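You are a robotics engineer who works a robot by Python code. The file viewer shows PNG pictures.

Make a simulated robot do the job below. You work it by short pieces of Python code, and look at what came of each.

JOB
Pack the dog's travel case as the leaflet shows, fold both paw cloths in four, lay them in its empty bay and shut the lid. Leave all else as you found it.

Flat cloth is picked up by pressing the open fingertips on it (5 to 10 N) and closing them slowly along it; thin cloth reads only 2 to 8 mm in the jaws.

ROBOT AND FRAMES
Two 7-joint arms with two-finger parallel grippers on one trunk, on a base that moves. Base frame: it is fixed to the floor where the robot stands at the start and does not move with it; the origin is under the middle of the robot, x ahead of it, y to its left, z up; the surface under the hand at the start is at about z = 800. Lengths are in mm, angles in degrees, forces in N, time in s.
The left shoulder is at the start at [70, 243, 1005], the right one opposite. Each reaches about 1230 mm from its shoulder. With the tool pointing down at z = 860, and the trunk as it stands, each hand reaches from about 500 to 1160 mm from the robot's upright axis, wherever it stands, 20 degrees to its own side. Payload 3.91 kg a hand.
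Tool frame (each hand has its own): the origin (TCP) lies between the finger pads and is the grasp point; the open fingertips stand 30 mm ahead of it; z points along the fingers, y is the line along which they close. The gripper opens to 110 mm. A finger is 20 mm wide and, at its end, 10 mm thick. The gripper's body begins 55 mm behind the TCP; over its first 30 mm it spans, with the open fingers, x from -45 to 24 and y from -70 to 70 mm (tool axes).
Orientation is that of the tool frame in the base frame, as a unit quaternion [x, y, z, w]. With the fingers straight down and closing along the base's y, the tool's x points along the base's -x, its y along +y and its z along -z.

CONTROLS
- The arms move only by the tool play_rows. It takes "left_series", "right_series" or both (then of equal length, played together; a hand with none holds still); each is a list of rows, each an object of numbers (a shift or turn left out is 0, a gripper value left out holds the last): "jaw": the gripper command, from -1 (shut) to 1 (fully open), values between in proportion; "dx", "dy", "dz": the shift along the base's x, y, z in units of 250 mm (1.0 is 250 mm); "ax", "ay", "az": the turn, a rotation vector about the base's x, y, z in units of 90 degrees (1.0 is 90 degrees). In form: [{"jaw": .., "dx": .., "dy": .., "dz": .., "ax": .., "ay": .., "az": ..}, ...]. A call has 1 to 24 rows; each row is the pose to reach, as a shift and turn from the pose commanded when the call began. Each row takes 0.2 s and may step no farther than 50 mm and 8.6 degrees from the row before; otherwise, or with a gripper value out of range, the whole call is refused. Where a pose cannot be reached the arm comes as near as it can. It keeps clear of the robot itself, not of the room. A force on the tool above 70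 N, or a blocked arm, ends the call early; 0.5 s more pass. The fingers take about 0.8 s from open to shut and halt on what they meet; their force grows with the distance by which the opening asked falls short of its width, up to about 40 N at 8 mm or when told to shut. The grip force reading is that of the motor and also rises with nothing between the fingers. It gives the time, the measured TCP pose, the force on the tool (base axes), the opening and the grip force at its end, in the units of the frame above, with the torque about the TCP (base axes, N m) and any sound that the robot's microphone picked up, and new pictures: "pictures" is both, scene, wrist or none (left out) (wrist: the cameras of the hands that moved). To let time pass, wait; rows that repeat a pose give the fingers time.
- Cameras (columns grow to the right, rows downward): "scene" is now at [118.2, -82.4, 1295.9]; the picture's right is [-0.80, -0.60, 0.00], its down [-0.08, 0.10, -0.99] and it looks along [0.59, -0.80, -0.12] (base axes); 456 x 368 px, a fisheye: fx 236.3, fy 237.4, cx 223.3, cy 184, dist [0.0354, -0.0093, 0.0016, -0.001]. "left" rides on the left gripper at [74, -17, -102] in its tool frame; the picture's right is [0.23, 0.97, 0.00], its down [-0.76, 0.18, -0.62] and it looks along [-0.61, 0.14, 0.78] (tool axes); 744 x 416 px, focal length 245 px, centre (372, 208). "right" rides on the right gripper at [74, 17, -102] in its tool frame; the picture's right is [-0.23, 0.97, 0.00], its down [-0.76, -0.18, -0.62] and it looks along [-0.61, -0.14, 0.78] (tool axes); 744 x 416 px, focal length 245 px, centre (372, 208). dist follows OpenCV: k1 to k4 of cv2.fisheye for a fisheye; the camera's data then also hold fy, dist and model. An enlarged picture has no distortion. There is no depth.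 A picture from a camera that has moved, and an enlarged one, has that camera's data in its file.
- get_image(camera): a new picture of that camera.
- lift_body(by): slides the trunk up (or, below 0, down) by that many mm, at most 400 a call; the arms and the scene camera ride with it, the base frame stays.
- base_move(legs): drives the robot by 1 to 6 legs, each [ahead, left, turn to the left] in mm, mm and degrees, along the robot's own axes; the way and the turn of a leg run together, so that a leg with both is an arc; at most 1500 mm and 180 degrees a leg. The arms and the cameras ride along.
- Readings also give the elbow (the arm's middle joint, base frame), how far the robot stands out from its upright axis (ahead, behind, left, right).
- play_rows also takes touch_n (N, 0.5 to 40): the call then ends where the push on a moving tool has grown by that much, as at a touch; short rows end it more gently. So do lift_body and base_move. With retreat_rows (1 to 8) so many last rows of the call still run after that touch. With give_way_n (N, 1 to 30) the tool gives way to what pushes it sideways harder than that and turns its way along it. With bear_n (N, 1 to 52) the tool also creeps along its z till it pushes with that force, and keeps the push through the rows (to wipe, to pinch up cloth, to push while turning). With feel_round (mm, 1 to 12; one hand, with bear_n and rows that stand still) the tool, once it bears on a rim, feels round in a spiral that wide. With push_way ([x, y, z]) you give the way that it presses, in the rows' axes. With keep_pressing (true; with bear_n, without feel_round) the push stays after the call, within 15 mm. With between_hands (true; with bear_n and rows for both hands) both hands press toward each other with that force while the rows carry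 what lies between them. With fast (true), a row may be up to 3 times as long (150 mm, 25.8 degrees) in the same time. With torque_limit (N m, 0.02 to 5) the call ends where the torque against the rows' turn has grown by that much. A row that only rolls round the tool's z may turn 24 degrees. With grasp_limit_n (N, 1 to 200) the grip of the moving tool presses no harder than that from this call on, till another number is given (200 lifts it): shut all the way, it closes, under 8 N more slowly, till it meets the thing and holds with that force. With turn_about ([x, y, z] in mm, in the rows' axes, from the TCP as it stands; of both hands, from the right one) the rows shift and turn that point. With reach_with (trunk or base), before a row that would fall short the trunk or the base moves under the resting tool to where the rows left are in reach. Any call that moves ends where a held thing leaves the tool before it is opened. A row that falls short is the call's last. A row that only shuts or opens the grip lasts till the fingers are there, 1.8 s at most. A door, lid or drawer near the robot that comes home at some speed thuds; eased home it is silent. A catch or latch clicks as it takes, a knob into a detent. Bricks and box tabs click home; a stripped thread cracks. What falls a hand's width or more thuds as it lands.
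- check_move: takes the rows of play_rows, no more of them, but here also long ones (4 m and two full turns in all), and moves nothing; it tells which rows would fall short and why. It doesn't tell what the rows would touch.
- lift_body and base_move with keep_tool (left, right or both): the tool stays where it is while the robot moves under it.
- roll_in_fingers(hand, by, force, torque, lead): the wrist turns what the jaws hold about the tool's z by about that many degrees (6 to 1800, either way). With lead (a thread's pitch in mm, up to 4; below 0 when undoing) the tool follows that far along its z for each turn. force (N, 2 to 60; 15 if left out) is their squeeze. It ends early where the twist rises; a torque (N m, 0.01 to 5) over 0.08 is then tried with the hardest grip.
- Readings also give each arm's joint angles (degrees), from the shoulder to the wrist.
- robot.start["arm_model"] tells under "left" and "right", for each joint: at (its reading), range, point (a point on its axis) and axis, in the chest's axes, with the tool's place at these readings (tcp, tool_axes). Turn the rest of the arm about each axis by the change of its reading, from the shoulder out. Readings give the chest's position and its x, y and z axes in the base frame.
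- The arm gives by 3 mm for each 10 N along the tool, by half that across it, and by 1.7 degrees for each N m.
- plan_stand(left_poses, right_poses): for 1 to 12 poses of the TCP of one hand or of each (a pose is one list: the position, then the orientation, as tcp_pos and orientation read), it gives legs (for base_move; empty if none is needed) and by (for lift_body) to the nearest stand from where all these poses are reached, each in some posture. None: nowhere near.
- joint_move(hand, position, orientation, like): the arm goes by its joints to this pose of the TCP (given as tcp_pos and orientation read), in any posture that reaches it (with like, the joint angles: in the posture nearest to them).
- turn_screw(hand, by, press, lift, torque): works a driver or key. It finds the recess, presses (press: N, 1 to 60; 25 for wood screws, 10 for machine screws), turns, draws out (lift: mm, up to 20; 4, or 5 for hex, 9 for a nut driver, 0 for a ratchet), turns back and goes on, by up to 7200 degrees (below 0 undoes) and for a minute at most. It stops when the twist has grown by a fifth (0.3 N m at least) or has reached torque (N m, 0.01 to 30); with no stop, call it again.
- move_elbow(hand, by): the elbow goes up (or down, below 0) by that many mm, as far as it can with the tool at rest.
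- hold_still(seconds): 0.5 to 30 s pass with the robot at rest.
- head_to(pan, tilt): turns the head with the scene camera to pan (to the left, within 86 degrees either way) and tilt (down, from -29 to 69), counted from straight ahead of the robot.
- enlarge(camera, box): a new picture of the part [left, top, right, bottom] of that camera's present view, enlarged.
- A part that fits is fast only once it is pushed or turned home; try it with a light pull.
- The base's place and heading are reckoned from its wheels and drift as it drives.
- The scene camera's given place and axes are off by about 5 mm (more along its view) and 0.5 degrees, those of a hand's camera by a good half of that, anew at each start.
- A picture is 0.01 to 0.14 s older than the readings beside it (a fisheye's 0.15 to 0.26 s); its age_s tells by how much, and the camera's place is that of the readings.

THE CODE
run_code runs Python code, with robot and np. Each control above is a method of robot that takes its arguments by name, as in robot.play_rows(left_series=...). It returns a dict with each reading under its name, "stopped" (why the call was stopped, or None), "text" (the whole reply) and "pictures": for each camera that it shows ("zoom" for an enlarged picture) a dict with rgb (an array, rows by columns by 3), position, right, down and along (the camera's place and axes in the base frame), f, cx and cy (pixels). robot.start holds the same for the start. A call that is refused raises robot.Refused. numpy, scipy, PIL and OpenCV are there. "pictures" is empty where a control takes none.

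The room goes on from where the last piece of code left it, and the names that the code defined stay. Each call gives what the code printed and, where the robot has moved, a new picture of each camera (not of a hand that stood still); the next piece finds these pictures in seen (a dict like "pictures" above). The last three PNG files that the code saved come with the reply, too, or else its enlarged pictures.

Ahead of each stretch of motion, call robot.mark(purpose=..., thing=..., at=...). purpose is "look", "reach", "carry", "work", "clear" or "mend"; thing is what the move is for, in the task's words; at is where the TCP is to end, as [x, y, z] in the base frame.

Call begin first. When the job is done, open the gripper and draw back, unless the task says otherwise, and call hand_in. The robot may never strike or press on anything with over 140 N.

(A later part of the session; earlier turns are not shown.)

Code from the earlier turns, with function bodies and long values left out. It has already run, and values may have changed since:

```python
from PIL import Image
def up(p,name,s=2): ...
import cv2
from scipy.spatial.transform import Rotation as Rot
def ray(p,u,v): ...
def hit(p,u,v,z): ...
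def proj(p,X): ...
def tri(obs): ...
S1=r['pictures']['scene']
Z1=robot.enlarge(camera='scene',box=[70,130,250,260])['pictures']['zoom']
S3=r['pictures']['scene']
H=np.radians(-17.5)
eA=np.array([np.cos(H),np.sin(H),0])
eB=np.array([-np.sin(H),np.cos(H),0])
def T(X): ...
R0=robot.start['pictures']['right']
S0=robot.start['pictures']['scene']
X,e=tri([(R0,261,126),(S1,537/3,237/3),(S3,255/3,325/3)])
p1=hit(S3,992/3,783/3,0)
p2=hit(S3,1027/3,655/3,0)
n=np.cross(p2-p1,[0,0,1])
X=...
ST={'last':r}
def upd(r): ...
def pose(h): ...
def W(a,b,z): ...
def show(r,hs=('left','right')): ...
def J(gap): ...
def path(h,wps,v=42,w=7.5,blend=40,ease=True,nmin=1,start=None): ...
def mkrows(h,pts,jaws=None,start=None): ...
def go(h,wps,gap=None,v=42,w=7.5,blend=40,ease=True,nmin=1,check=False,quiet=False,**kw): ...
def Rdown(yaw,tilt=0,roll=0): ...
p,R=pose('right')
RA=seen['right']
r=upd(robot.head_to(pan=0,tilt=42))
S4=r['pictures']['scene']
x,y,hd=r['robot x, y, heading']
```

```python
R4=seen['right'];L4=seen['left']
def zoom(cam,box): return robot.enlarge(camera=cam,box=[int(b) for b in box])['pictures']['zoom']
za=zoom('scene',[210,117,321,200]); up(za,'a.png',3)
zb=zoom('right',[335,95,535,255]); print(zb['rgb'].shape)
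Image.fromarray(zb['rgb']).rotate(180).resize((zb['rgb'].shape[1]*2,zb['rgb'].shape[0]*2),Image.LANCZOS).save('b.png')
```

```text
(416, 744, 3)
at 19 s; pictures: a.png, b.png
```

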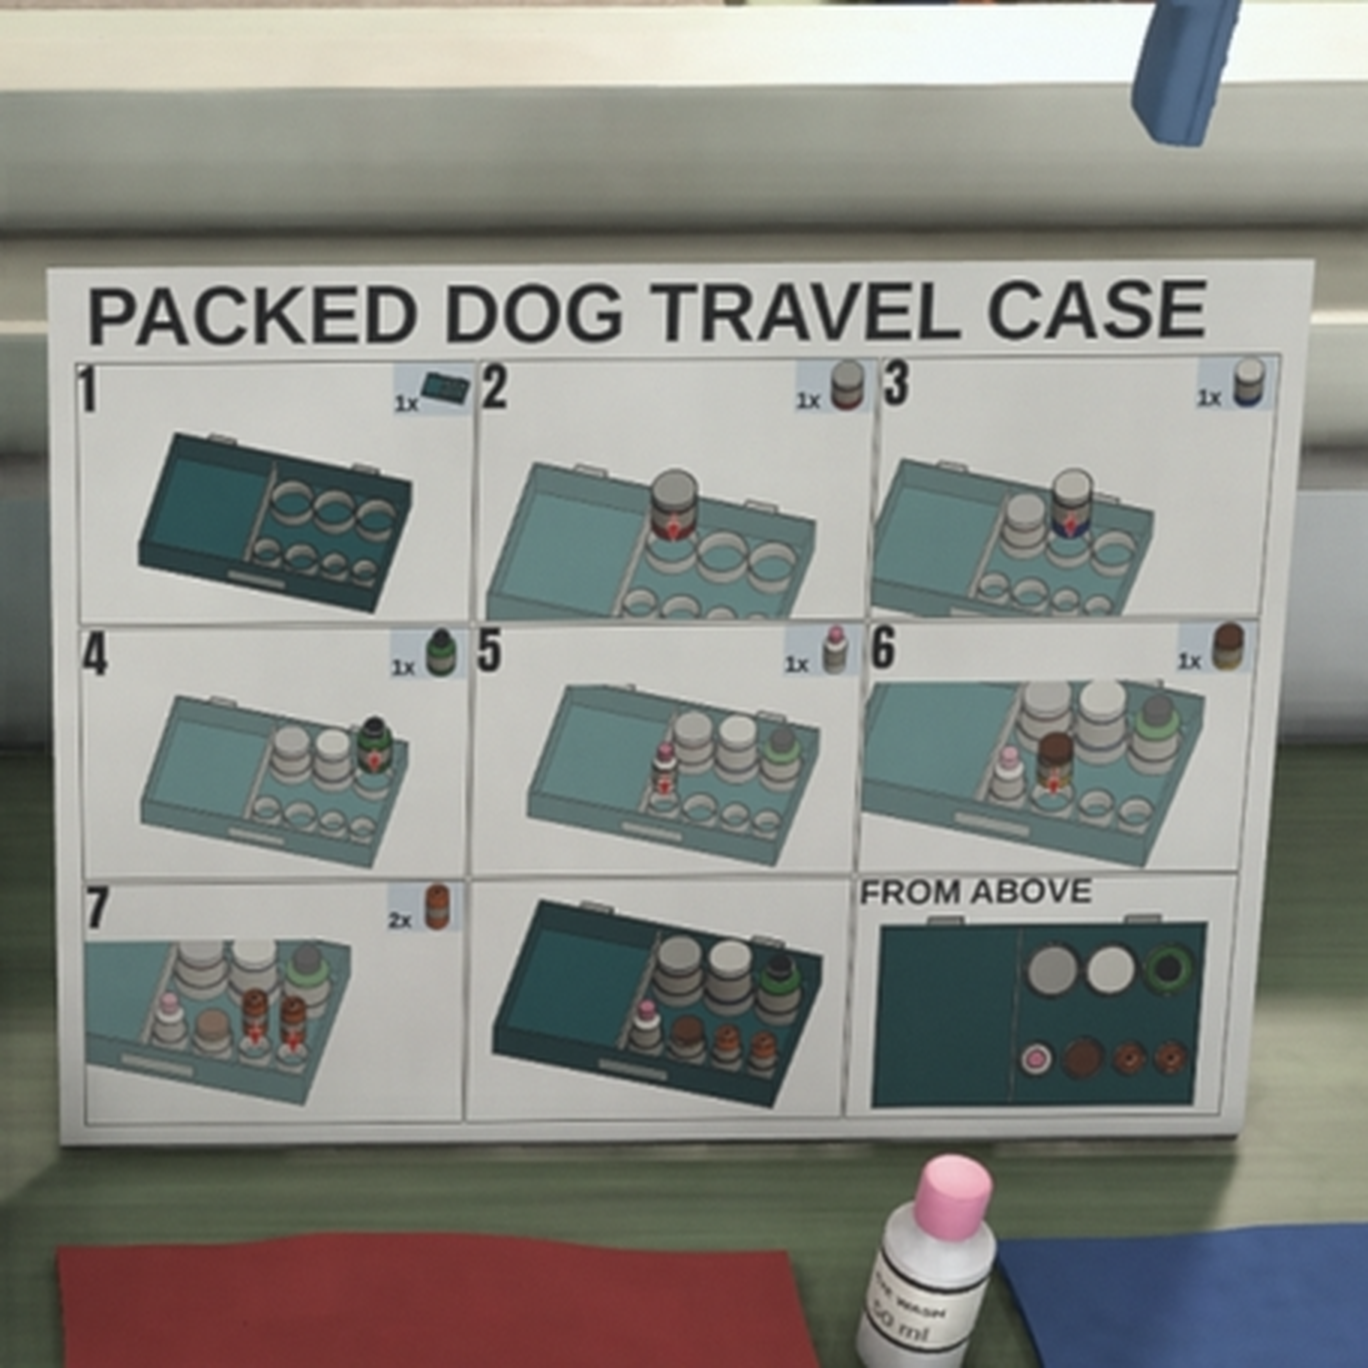

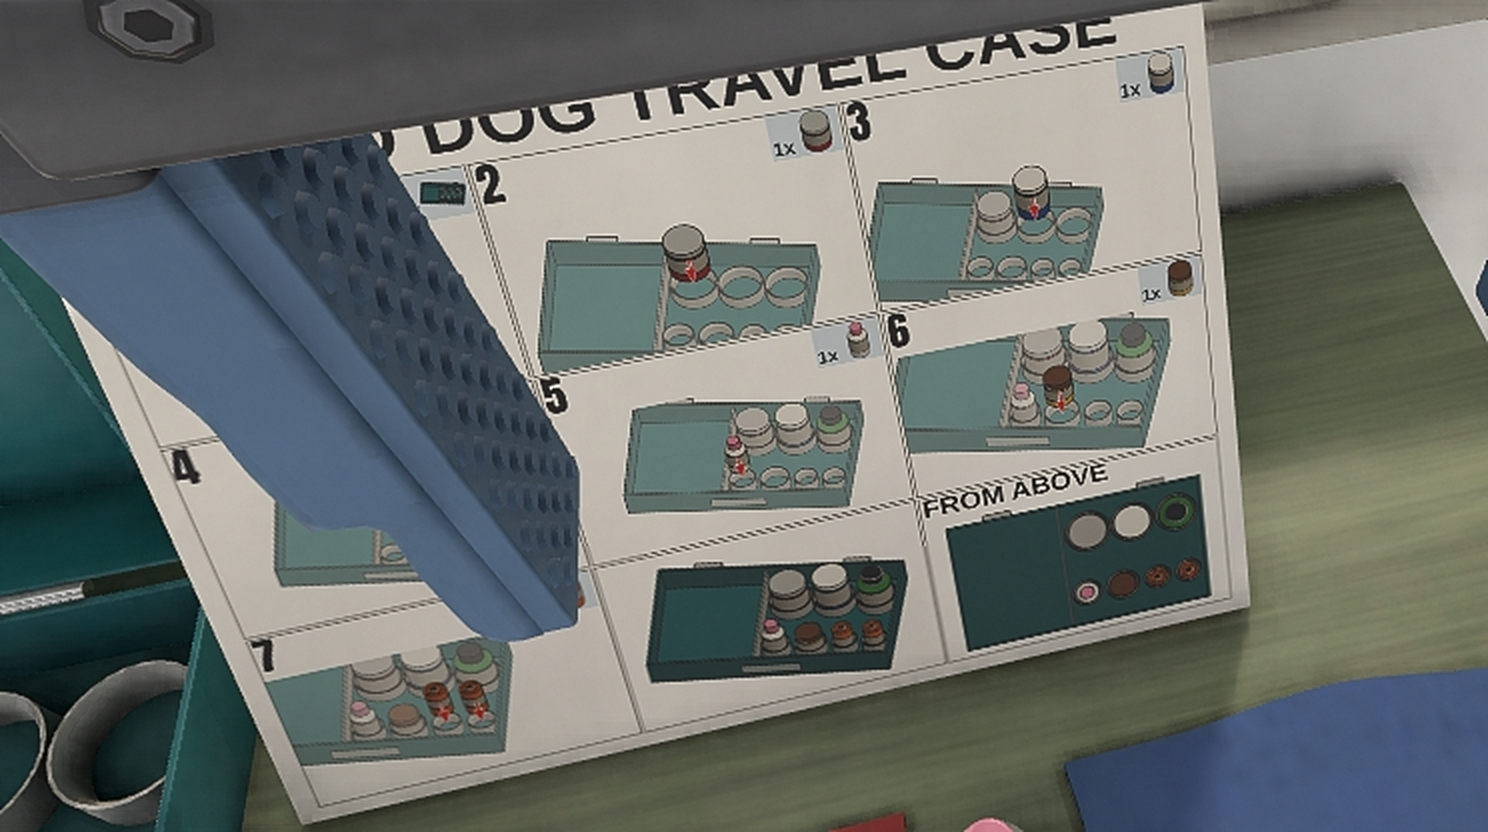

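```python
za=zoom('scene',[110,120,220,220]); up(za,'a.png',3)
zb=zoom('right',[530,60,744,200]); up(zb,'b.png',2)
zc=zoom('left',[380,50,580,190]); up(zc,'c.png',2)
```

```text
at 19 s; pictures: a.png, b.png, c.png
```

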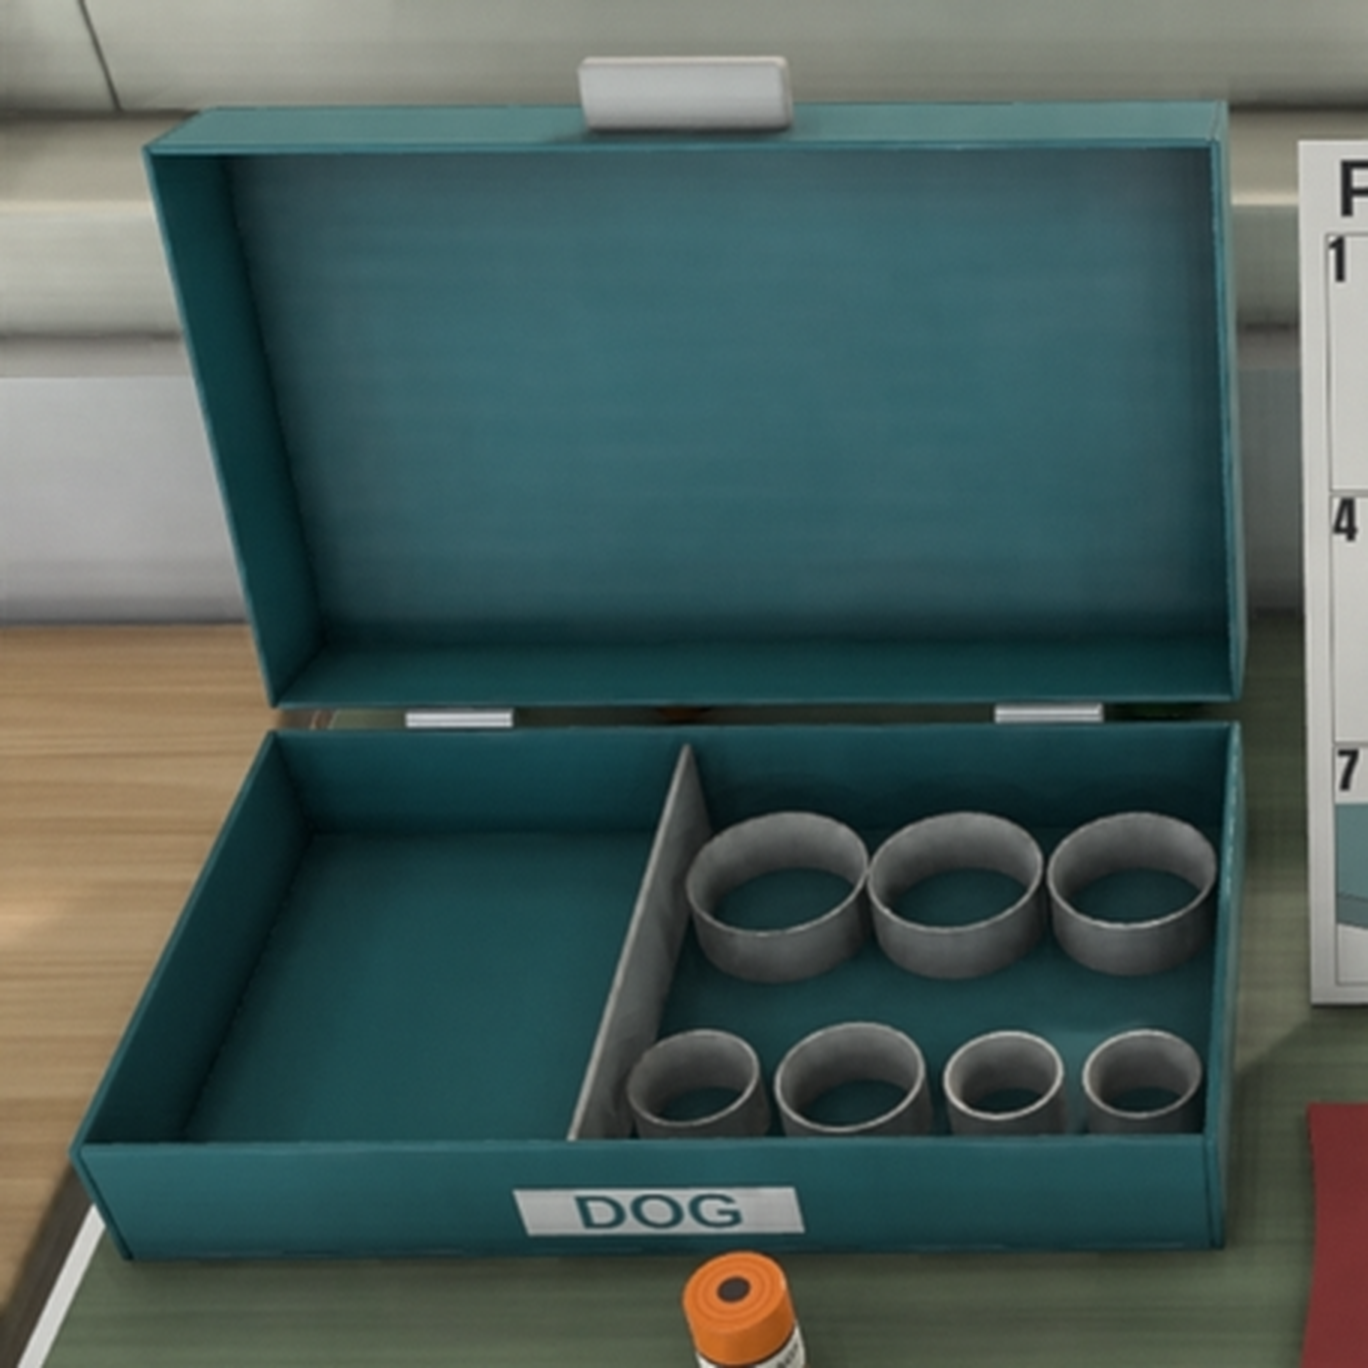

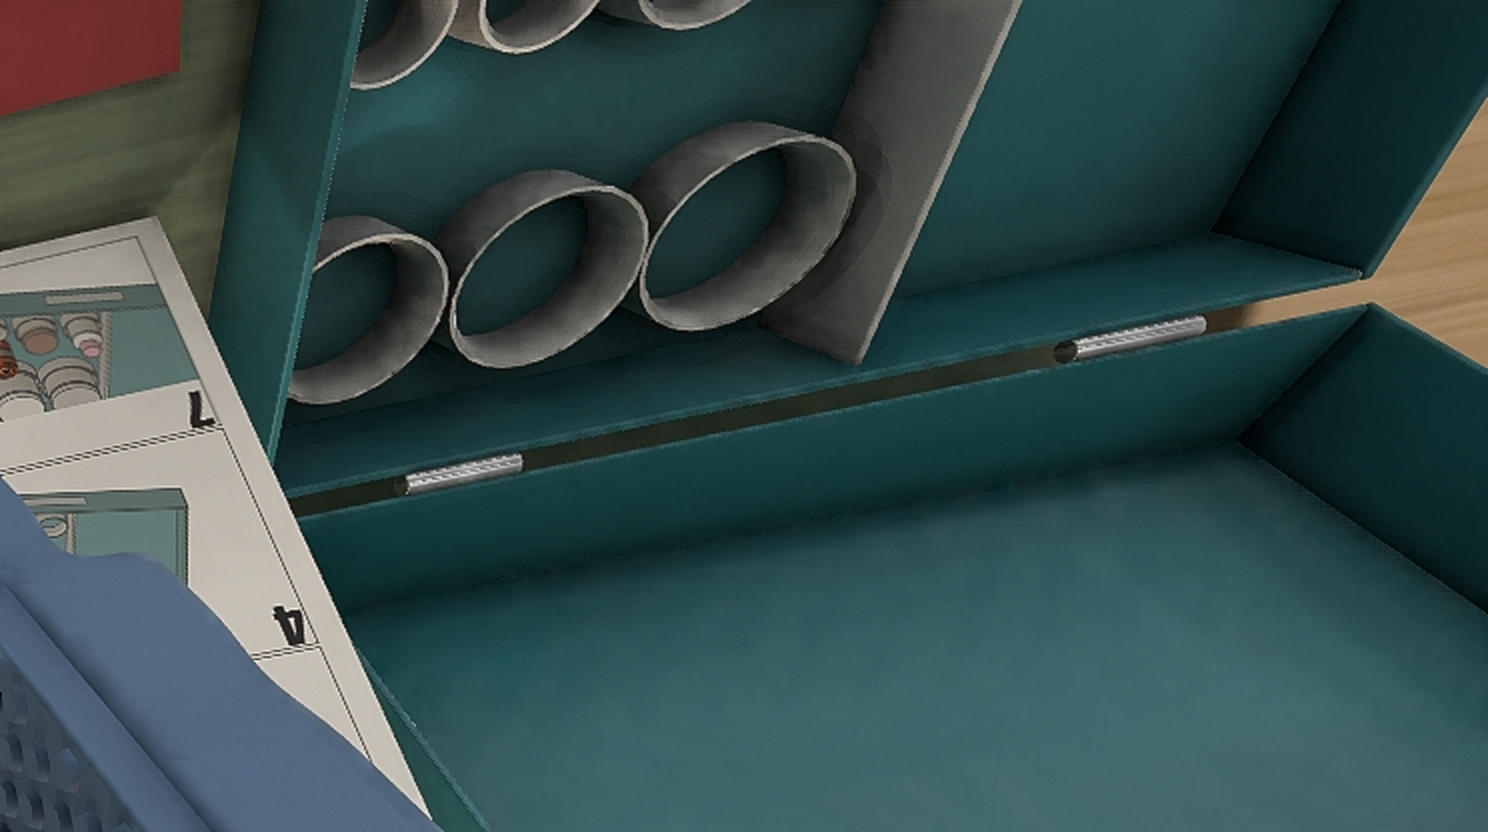

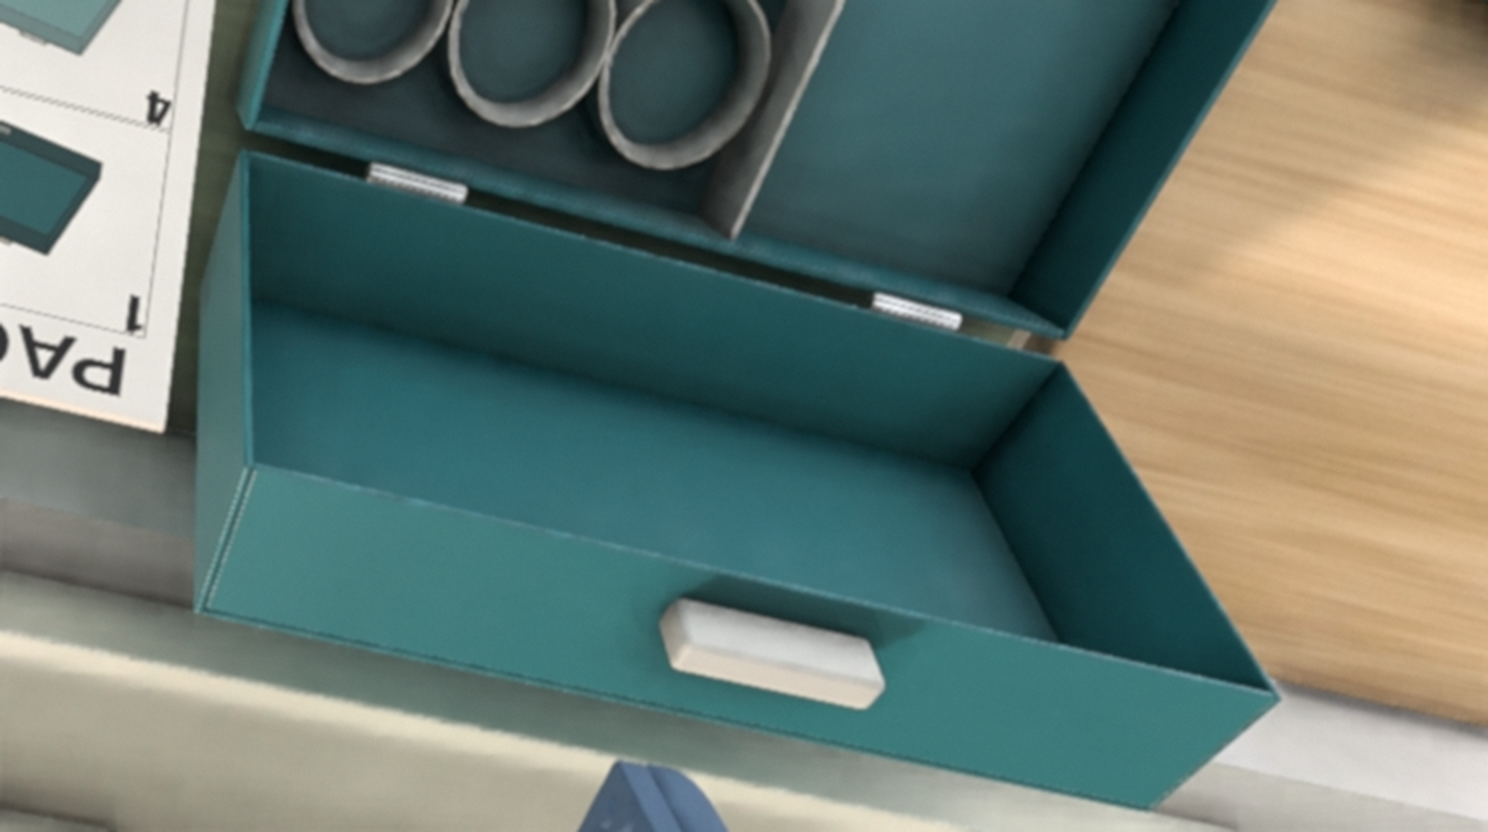

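```python
Zs,Zr,Zl=za,zb,zc
pts={'rimBL':[(Zs,272/3,732/3),(Zr,1364/2,277/2),(Zl,1068/2,338/2)],
'rimBR':[(Zs,1241/3,722/3),(Zl,243/2,128/2)],
'lidBL':[(Zs,272/3,706/3),(Zr,1368/2,304/2),(Zl,1062/2,362/2)],
'lidBR':[(Zs,1241/3,697/3),(Zl,241/2,152/2)],
'lidTL':[(Zs,145/3,148/3),(Zl,1279/2,697/2)],
'lidTR':[(Zs,1226/3,142/3),(Zl,248/2,467/2)],
'lidTLb':[(Zs,205/3,109/3),(Zl,1152/2,808/2)],
'lidTRb':[(Zs,1226/3,101/3),(Zl,200/2,612/2)],
'hLL':[(Zs,406/3,720/3),(Zr,1206/2,325/2),(Zl,961/2,321/2)],
'hLR':[(Zs,513/3,719/3),(Zr,1076/2,347/2),(Zl,875/2,303/2)],
'hRL':[(Zs,995/3,714/3),(Zr,522/2,463/2),(Zl,466/2,195/2)],
'hRR':[(Zs,1102/3,713/3),(Zr,408/2,484/2),(Zl,370/2,175/2)],
'divB':[(Zs,686/3,745/3),(Zr,861/2,363/2),(Zl,735/2,236/2)]}
for n,o in pts.items():
    X,e=tri([(p,u-.5+.5/ (3 if p is Zs else 2),v-.5+.5/(3 if p is Zs else 2)) for p,u,v in o]);print(n,T(X),e)
Zl_tab=zoom('left',[440,130,530,190]); up(Zl_tab,'a.png',2)
Zr_tab=zoom('right',[650,185,744,245]); up(Zr_tab,'b.png',2)
Zs_items=zoom('scene',[105,185,195,275]); up(Zs_items,'c.png',3)
```

```text
rimBL [ 706.94 -133.2   844.97] [3.6, 0.5, 3.6]
rimBR [ 709.34 -499.19  847.3 ] [4.6, 4.6]
lidBL [ 715.35 -132.53  850.22] [4.0, 0.1, 4.0]
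lidBR [ 716.64 -498.75  853.52] [4.2, 4.2]
lidTL [ 766.61 -131.6  1052.56] [3.6, 3.6]
lidTR [ 767.98 -498.87 1054.66] [2.7, 2.7]
lidTLb [ 822.26 -129.65 1038.45] [3.9, 3.9]
lidTRb [ 823.52 -496.81 1041.48] [3.9, 3.9]
hLL [ 710.58 -183.58  848.52] [3.4, 1.3, 4.1]
hLR [ 711.5  -222.89  847.38] [3.1, 0.8, 3.7]
hRL [ 712.07 -405.97  848.98] [4.2, 0.3, 4.1]
hRR [ 713.09 -445.76  848.25] [3.8, 1.0, 4.2]
divB [ 702.69 -289.95  841.68] [4.2, 0.5, 4.1]
at 19 s; pictures: a.png, b.png, c.png
```

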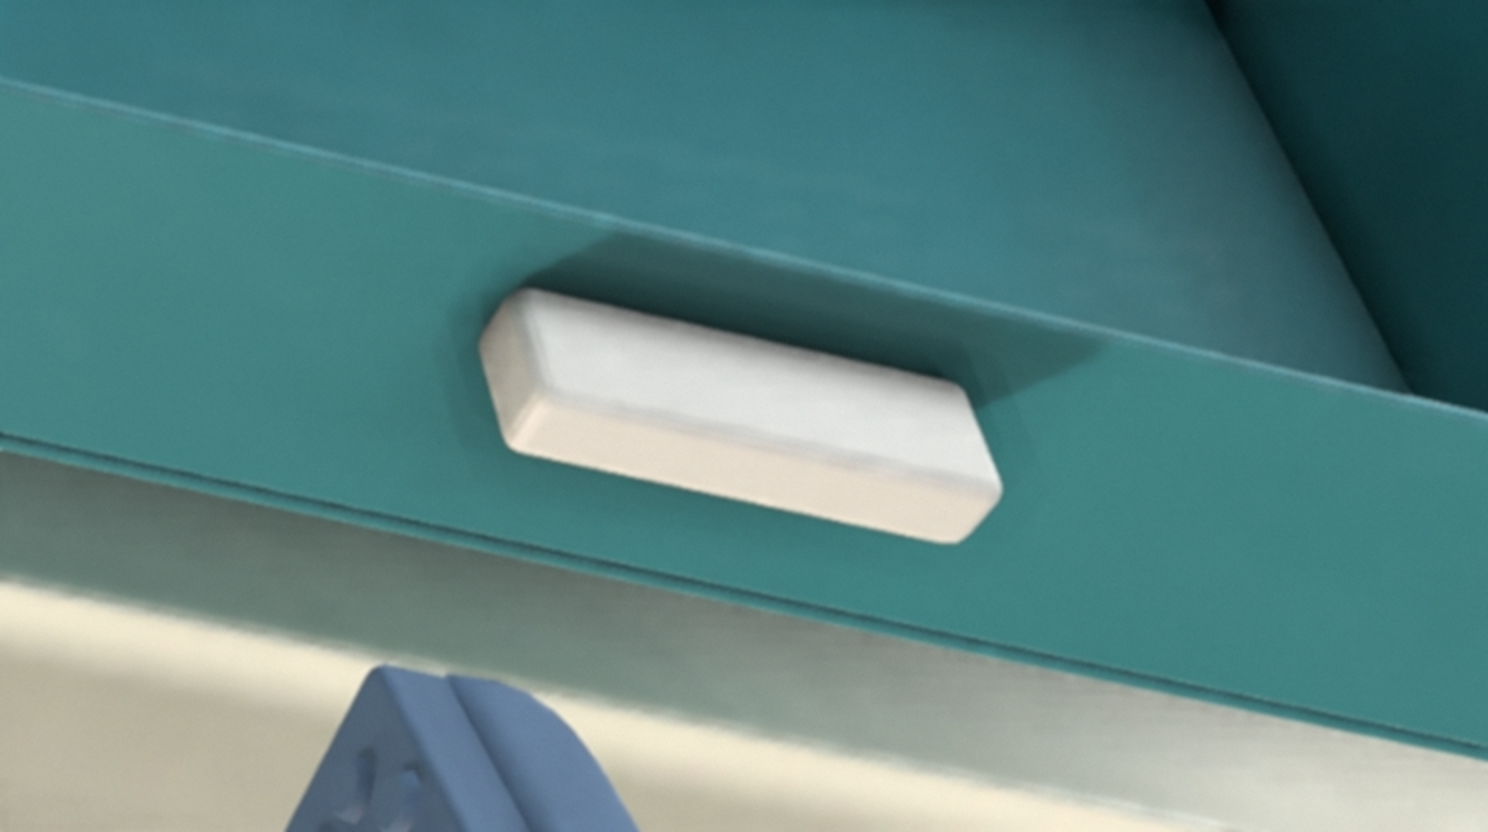

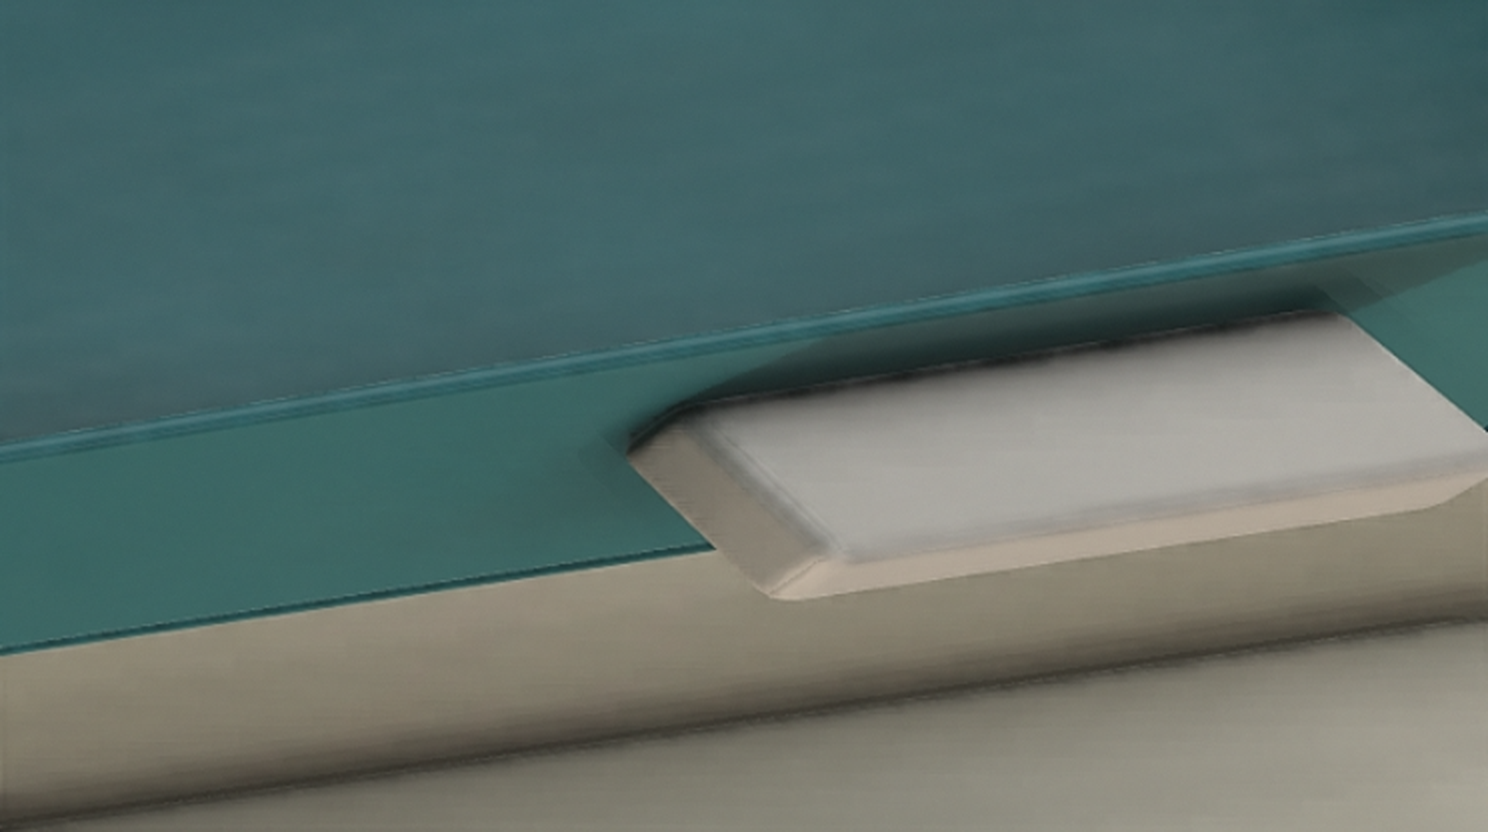

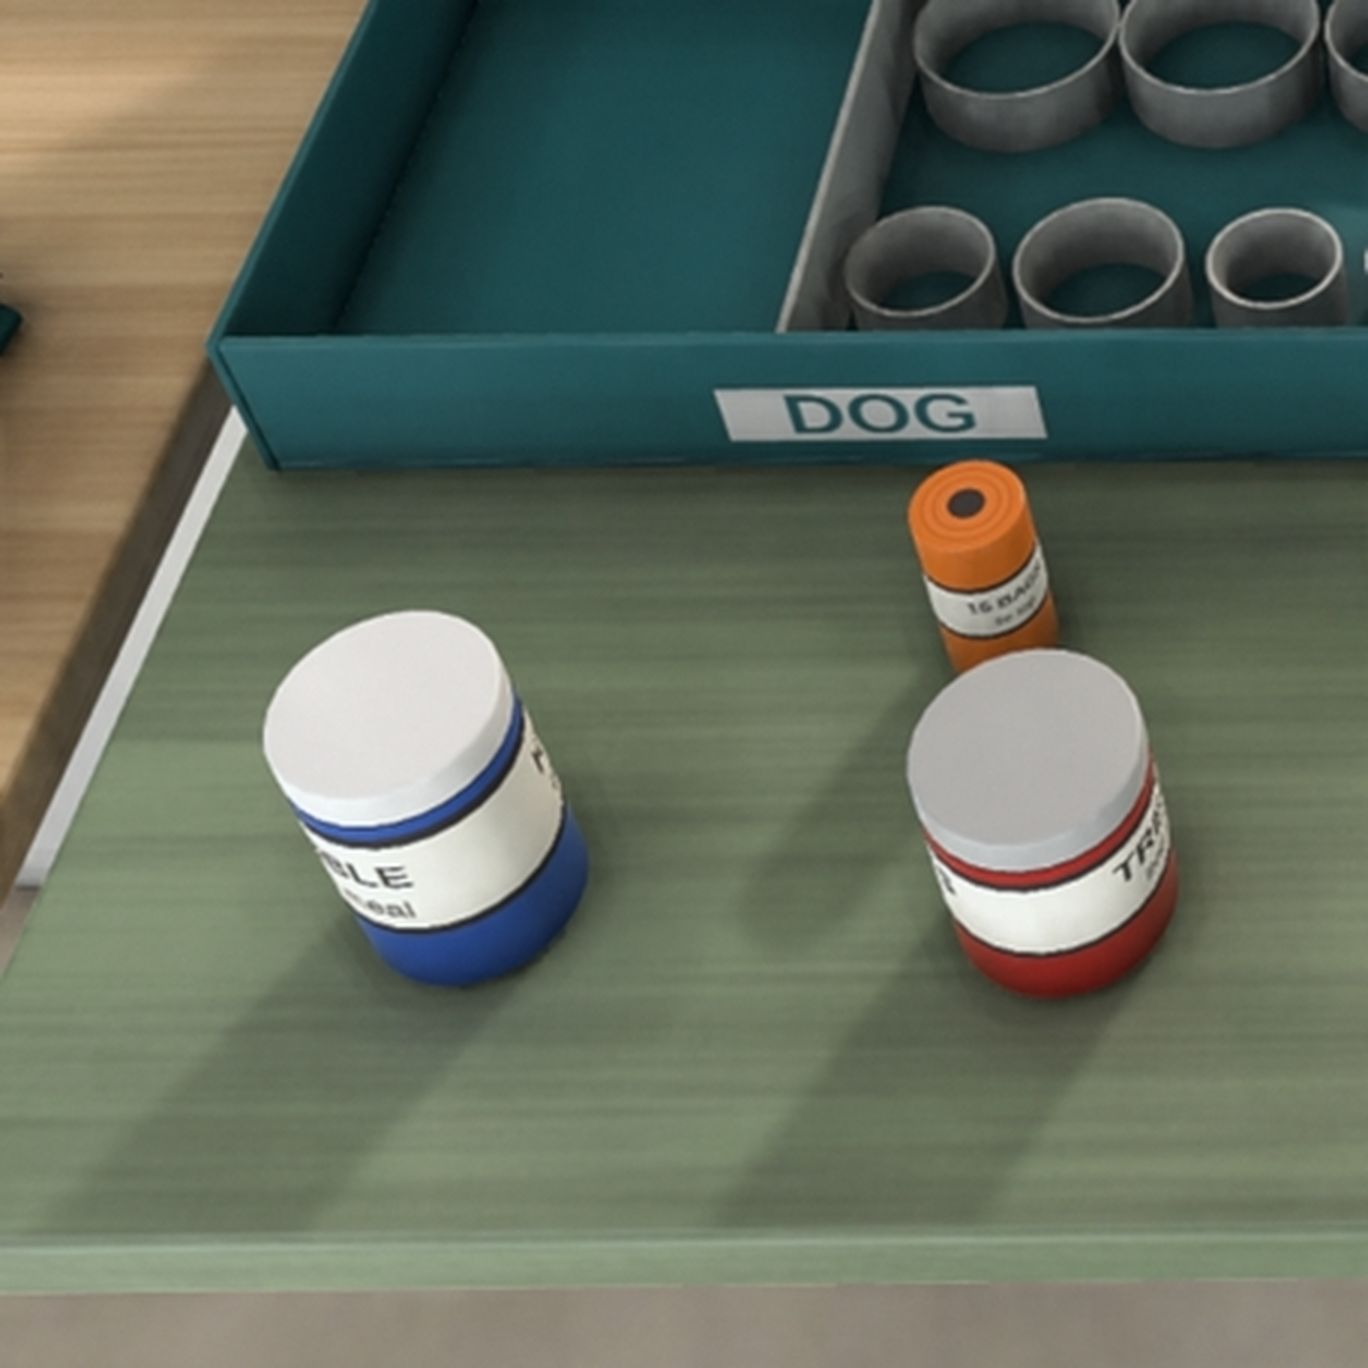

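```python
def px(u,v,s): return ((u+.5)/s-.5,(v+.5)/s-.5)
def O(p,u,v,s): return (p,)+px(u,v,s)
for n,o in {'tab base front R':[O(Zs,790,128,3),O(Zl_tab,518,288,2),O(Zr_tab,685,405,2)],
 'tab base front L':[O(Zs,586,130,3),O(Zl_tab,962,382,2),O(Zr_tab,1340,310,2)],
 'tab top front R':[O(Zs,789,66,3),O(Zl_tab,545,395,2),O(Zr_tab,835,560,2)],
 'tab top back R':[O(Zs,788,57,3),O(Zl_tab,510,452,2),O(Zr_tab,778,600,2)],
 'tab top back L':[O(Zs,581,58,3),O(Zl_tab,958,544,2),O(Zr_tab,1438,508,2)]}.items():
    X,e=tri(o);print(n,T(X),e)
# side profiles (a,z) of the wall as seen from several cameras
def strip(p,b,angs):
    o=T(np.array(p['position']));out=[]
    for an in angs:
        da=950-o[0]; 
        dist=min(da/max(np.cos(np.radians(an)),1e-3),1500)
        X=W(o[0]+dist*np.cos(np.radians(an)),b,o[2]-dist*np.sin(np.radians(an)));u,v=proj(p,X)
        h,w=p['rgb'].shape[:2]
        out.append(cv2.getRectSubPix(p['rgb'],(1,1),(float(u),float(v)))[0,0] if 0<=u<w and 0<=v<h else [255,0,255])
    return np.array(out),o
from PIL import ImageDraw
ims=[]
for p,b in [(S4,-1000),(L4,-480),(RA,-130),(R0,-600),(S0,-200)]:
    o=T(np.array(p['position']));zs=np.arange(1200,700,-.5)
    s,_=strip(p,b,np.degrees(np.arctan2(o[2]-zs,950-o[0])));print(o)
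    ims.append(np.repeat(s[:,None,:],150,1))
im=Image.fromarray(np.concatenate(ims,1).astype(np.uint8));d=ImageDraw.Draw(im)
for z in range(1200,700,-20): d.text((2,(1200-z)*2-5),str(z),fill=(255,0,0));d.line([(30,(1200-z)*2),(40,(1200-z)*2)],fill=(255,0,0))
im.save('a.png'); up(RA,'b.png',2); up(L4,'c.png',2)
```

```text
tab base front R [ 778.86 -349.36 1054.06] [3.4, 3.9, 0.5]
tab base front L [ 778.76 -279.92 1053.55] [4.0, 4.7, 1.3]
tab top front R [ 784.46 -350.42 1075.28] [2.3, 3.2, 1.4]
tab top back R [ 794.56 -348.84 1072.81] [3.2, 4.0, 1.0]
tab top back L [ 795.04 -278.74 1071.86] [4.3, 5.1, 1.6]
[ -63.15 -555.92 1488.5 ]
[ 619.65 -582.21 1491.2 ]
[ 657.39  -68.38 1378.8 ]
[ 686.31 -463.05 1227.  ]
[ 137.51  -43.04 1295.9 ]
at 19 s; pictures: a.png, b.png, c.png
```

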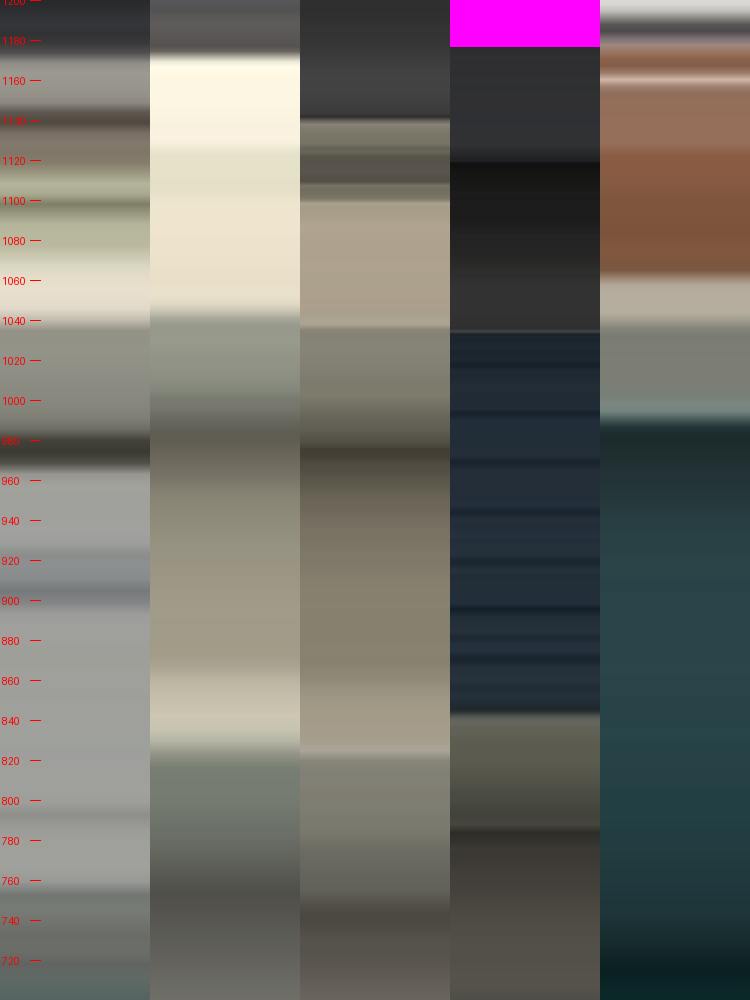

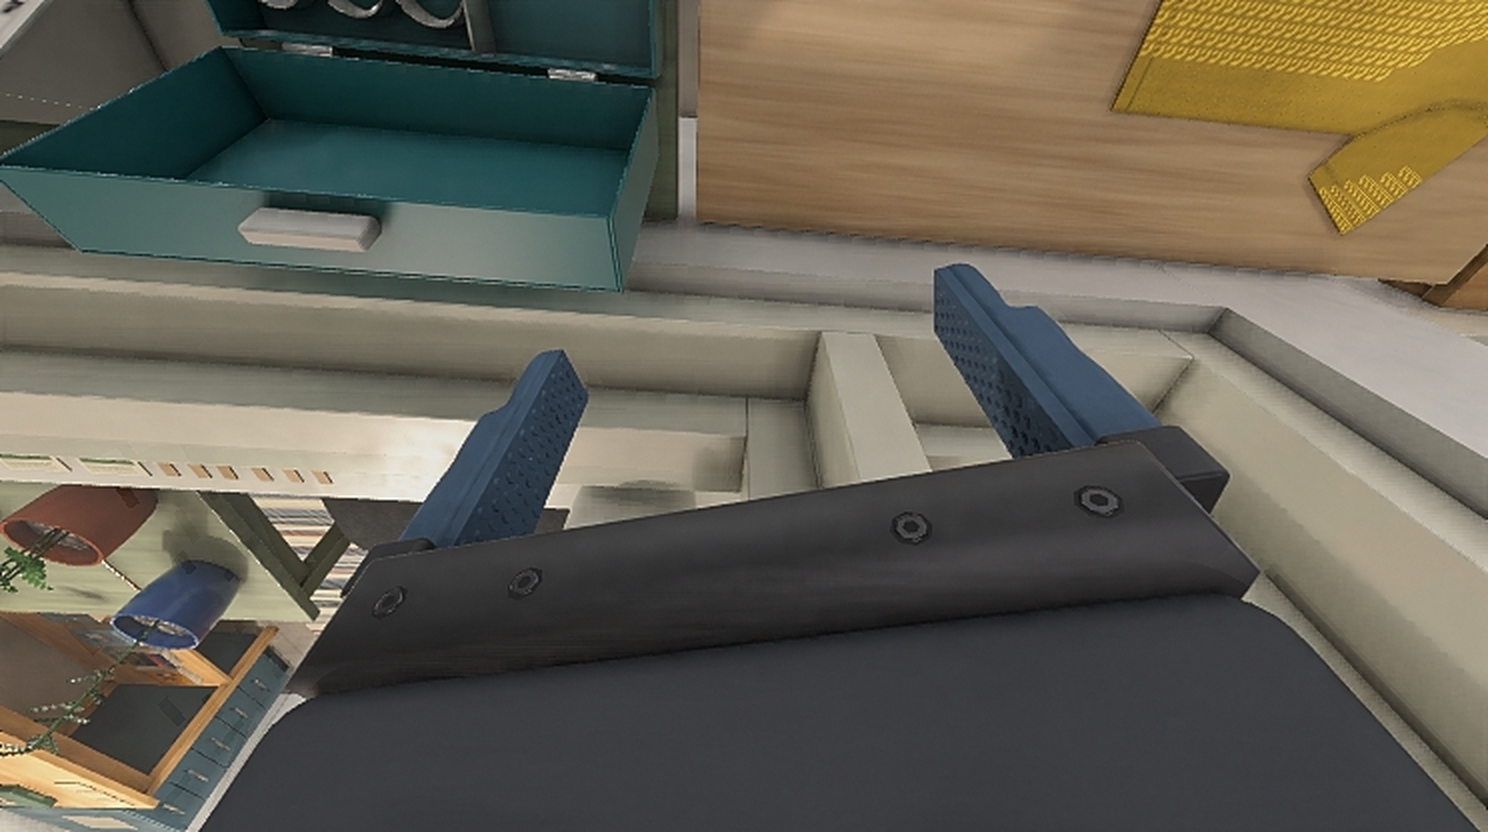

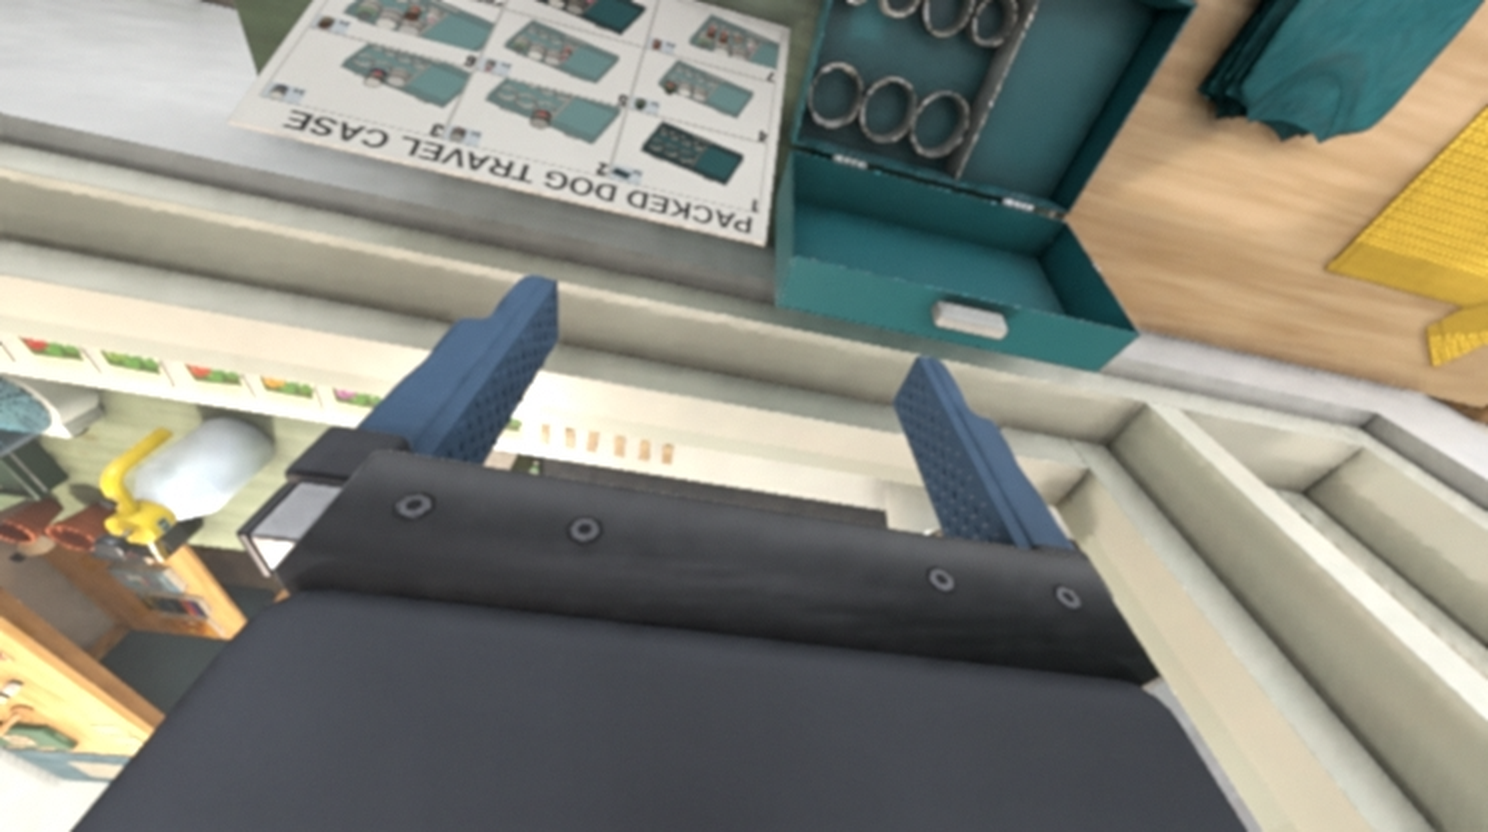

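```python
def projN(p,X):
    X=np.asarray(X,float)-np.array(p['position'])
    c=np.stack([X@np.array(p['right']),X@np.array(p['down']),X@np.array(p['along'])],-1)
    if p.get('model')=='fisheye':
        r=np.hypot(c[...,0],c[...,1]); th=np.arctan2(r,c[...,2]); k=p['dist']
        td=th*(1+k[0]*th**2+k[1]*th**4+k[2]*th**6+k[3]*th**8)
        return np.stack([p['cx']+p['f']*td*c[...,0]/r,p['cy']+p['fy']*td*c[...,1]/r],-1)
    zz=np.where(c[...,2]>1,c[...,2],1e-3)
    return np.stack([p['cx']+p['f']*c[...,0]/zz,p['cy']+p['f']*c[...,1]/zz],-1)
def WN(a,b,z): 
    a,b,z=np.broadcast_arrays(a,b,z); return a[...,None]*eA+b[...,None]*eB+z[...,None]*np.array([0,0,1.])
def samp(p,X):
    uv=np.clip(projN(p,X),-1e4,1e4).astype(np.float32); return cv2.remap(p['rgb'],uv[...,0],uv[...,1],cv2.INTER_CUBIC)
def rect(p,z,ar,br,s=4,grid=20,circ=(),gain=1.0):
    """top view: up = +a, left = +b"""
    aa=np.arange(ar[1],ar[0],-1/s);bb=np.arange(br[1],br[0],-1/s)
    im=samp(p,WN(aa[:,None],bb[None,:],np.array(float(z))))
    im=Image.fromarray(np.clip(255*(im/255.)**(1/gain),0,255).astype(np.uint8));d=ImageDraw.Draw(im)
    if grid:
        for a in range(int(np.ceil(ar[0]/grid))*grid,int(ar[1]),grid):
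            y=(ar[1]-a)*s;d.text((1,y-5),str(a),fill=(255,255,0))
            for b in range(int(np.ceil(br[0]/grid))*grid,int(br[1]),grid):
                x=(br[1]-b)*s;d.line([(x-2,y),(x+2,y)],fill=(255,255,0));d.line([(x,y-2),(x,y+2)],fill=(255,255,0))
        for b in range(int(np.ceil(br[0]/grid))*grid,int(br[1]),grid*(1 if s*grid>35 else 2)): d.text(((br[1]-b)*s-12,1),str(b),fill=(255,255,0))
    for (a,b,r_) in circ:
        for t in np.linspace(0,2*np.pi,36,endpoint=False):
            x=(br[1]-b-r_*np.sin(t))*s;y=(ar[1]-a-r_*np.cos(t))*s;d.ellipse([x-1,y-1,x+1,y+1],fill=(255,0,255))
    return im
def hcat(ims,name):
    w=sum(i.width for i in ims);h=max(i.height for i in ims);o=Image.new('RGB',(w,h));x=0
    for i in ims:o.paste(i,(x,0));x+=i.width
    o.save(name)
def zoomat(cam,p,pts3,m=6):
    uv=projN(p,np.array(pts3)); h,w=p['rgb'].shape[:2]
    box=[max(uv[:,0].min()-m,0),max(uv[:,1].min()-m,0),min(uv[:,0].max()+m,w),min(uv[:,1].max()+m,h)]
    return zoom(cam,box)
def boxpts(ar,br,zs): return [W(a,b,z) for a in ar for b in br for z in zs]
Zs_r=zoomat('scene',S4,boxpts((500,700),(-500,-290),[832]))
Zr_r=zoomat('right',R4,boxpts((500,700),(-500,-290),[832]))
Zl_r=zoomat('left',L4,boxpts((500,700),(-500,-290),[832]))
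hcat([rect(p,832,(480,720),(-510,-280),s=3,gain=1.4) for p in (Zs_r,Zr_r)],'a.png')
hcat([rect(p,832,(480,720),(-510,-280),s=3,gain=1.4) for p in (Zl_r,)],'b.png')
Zs_c=zoom('scene',[205,185,375,275])
hcat([rect(Zs_c,800,(240,640),(-1130,-490),s=2)],'c.png')
```

```text
at 19 s; pictures: a.png, b.png, c.png
```

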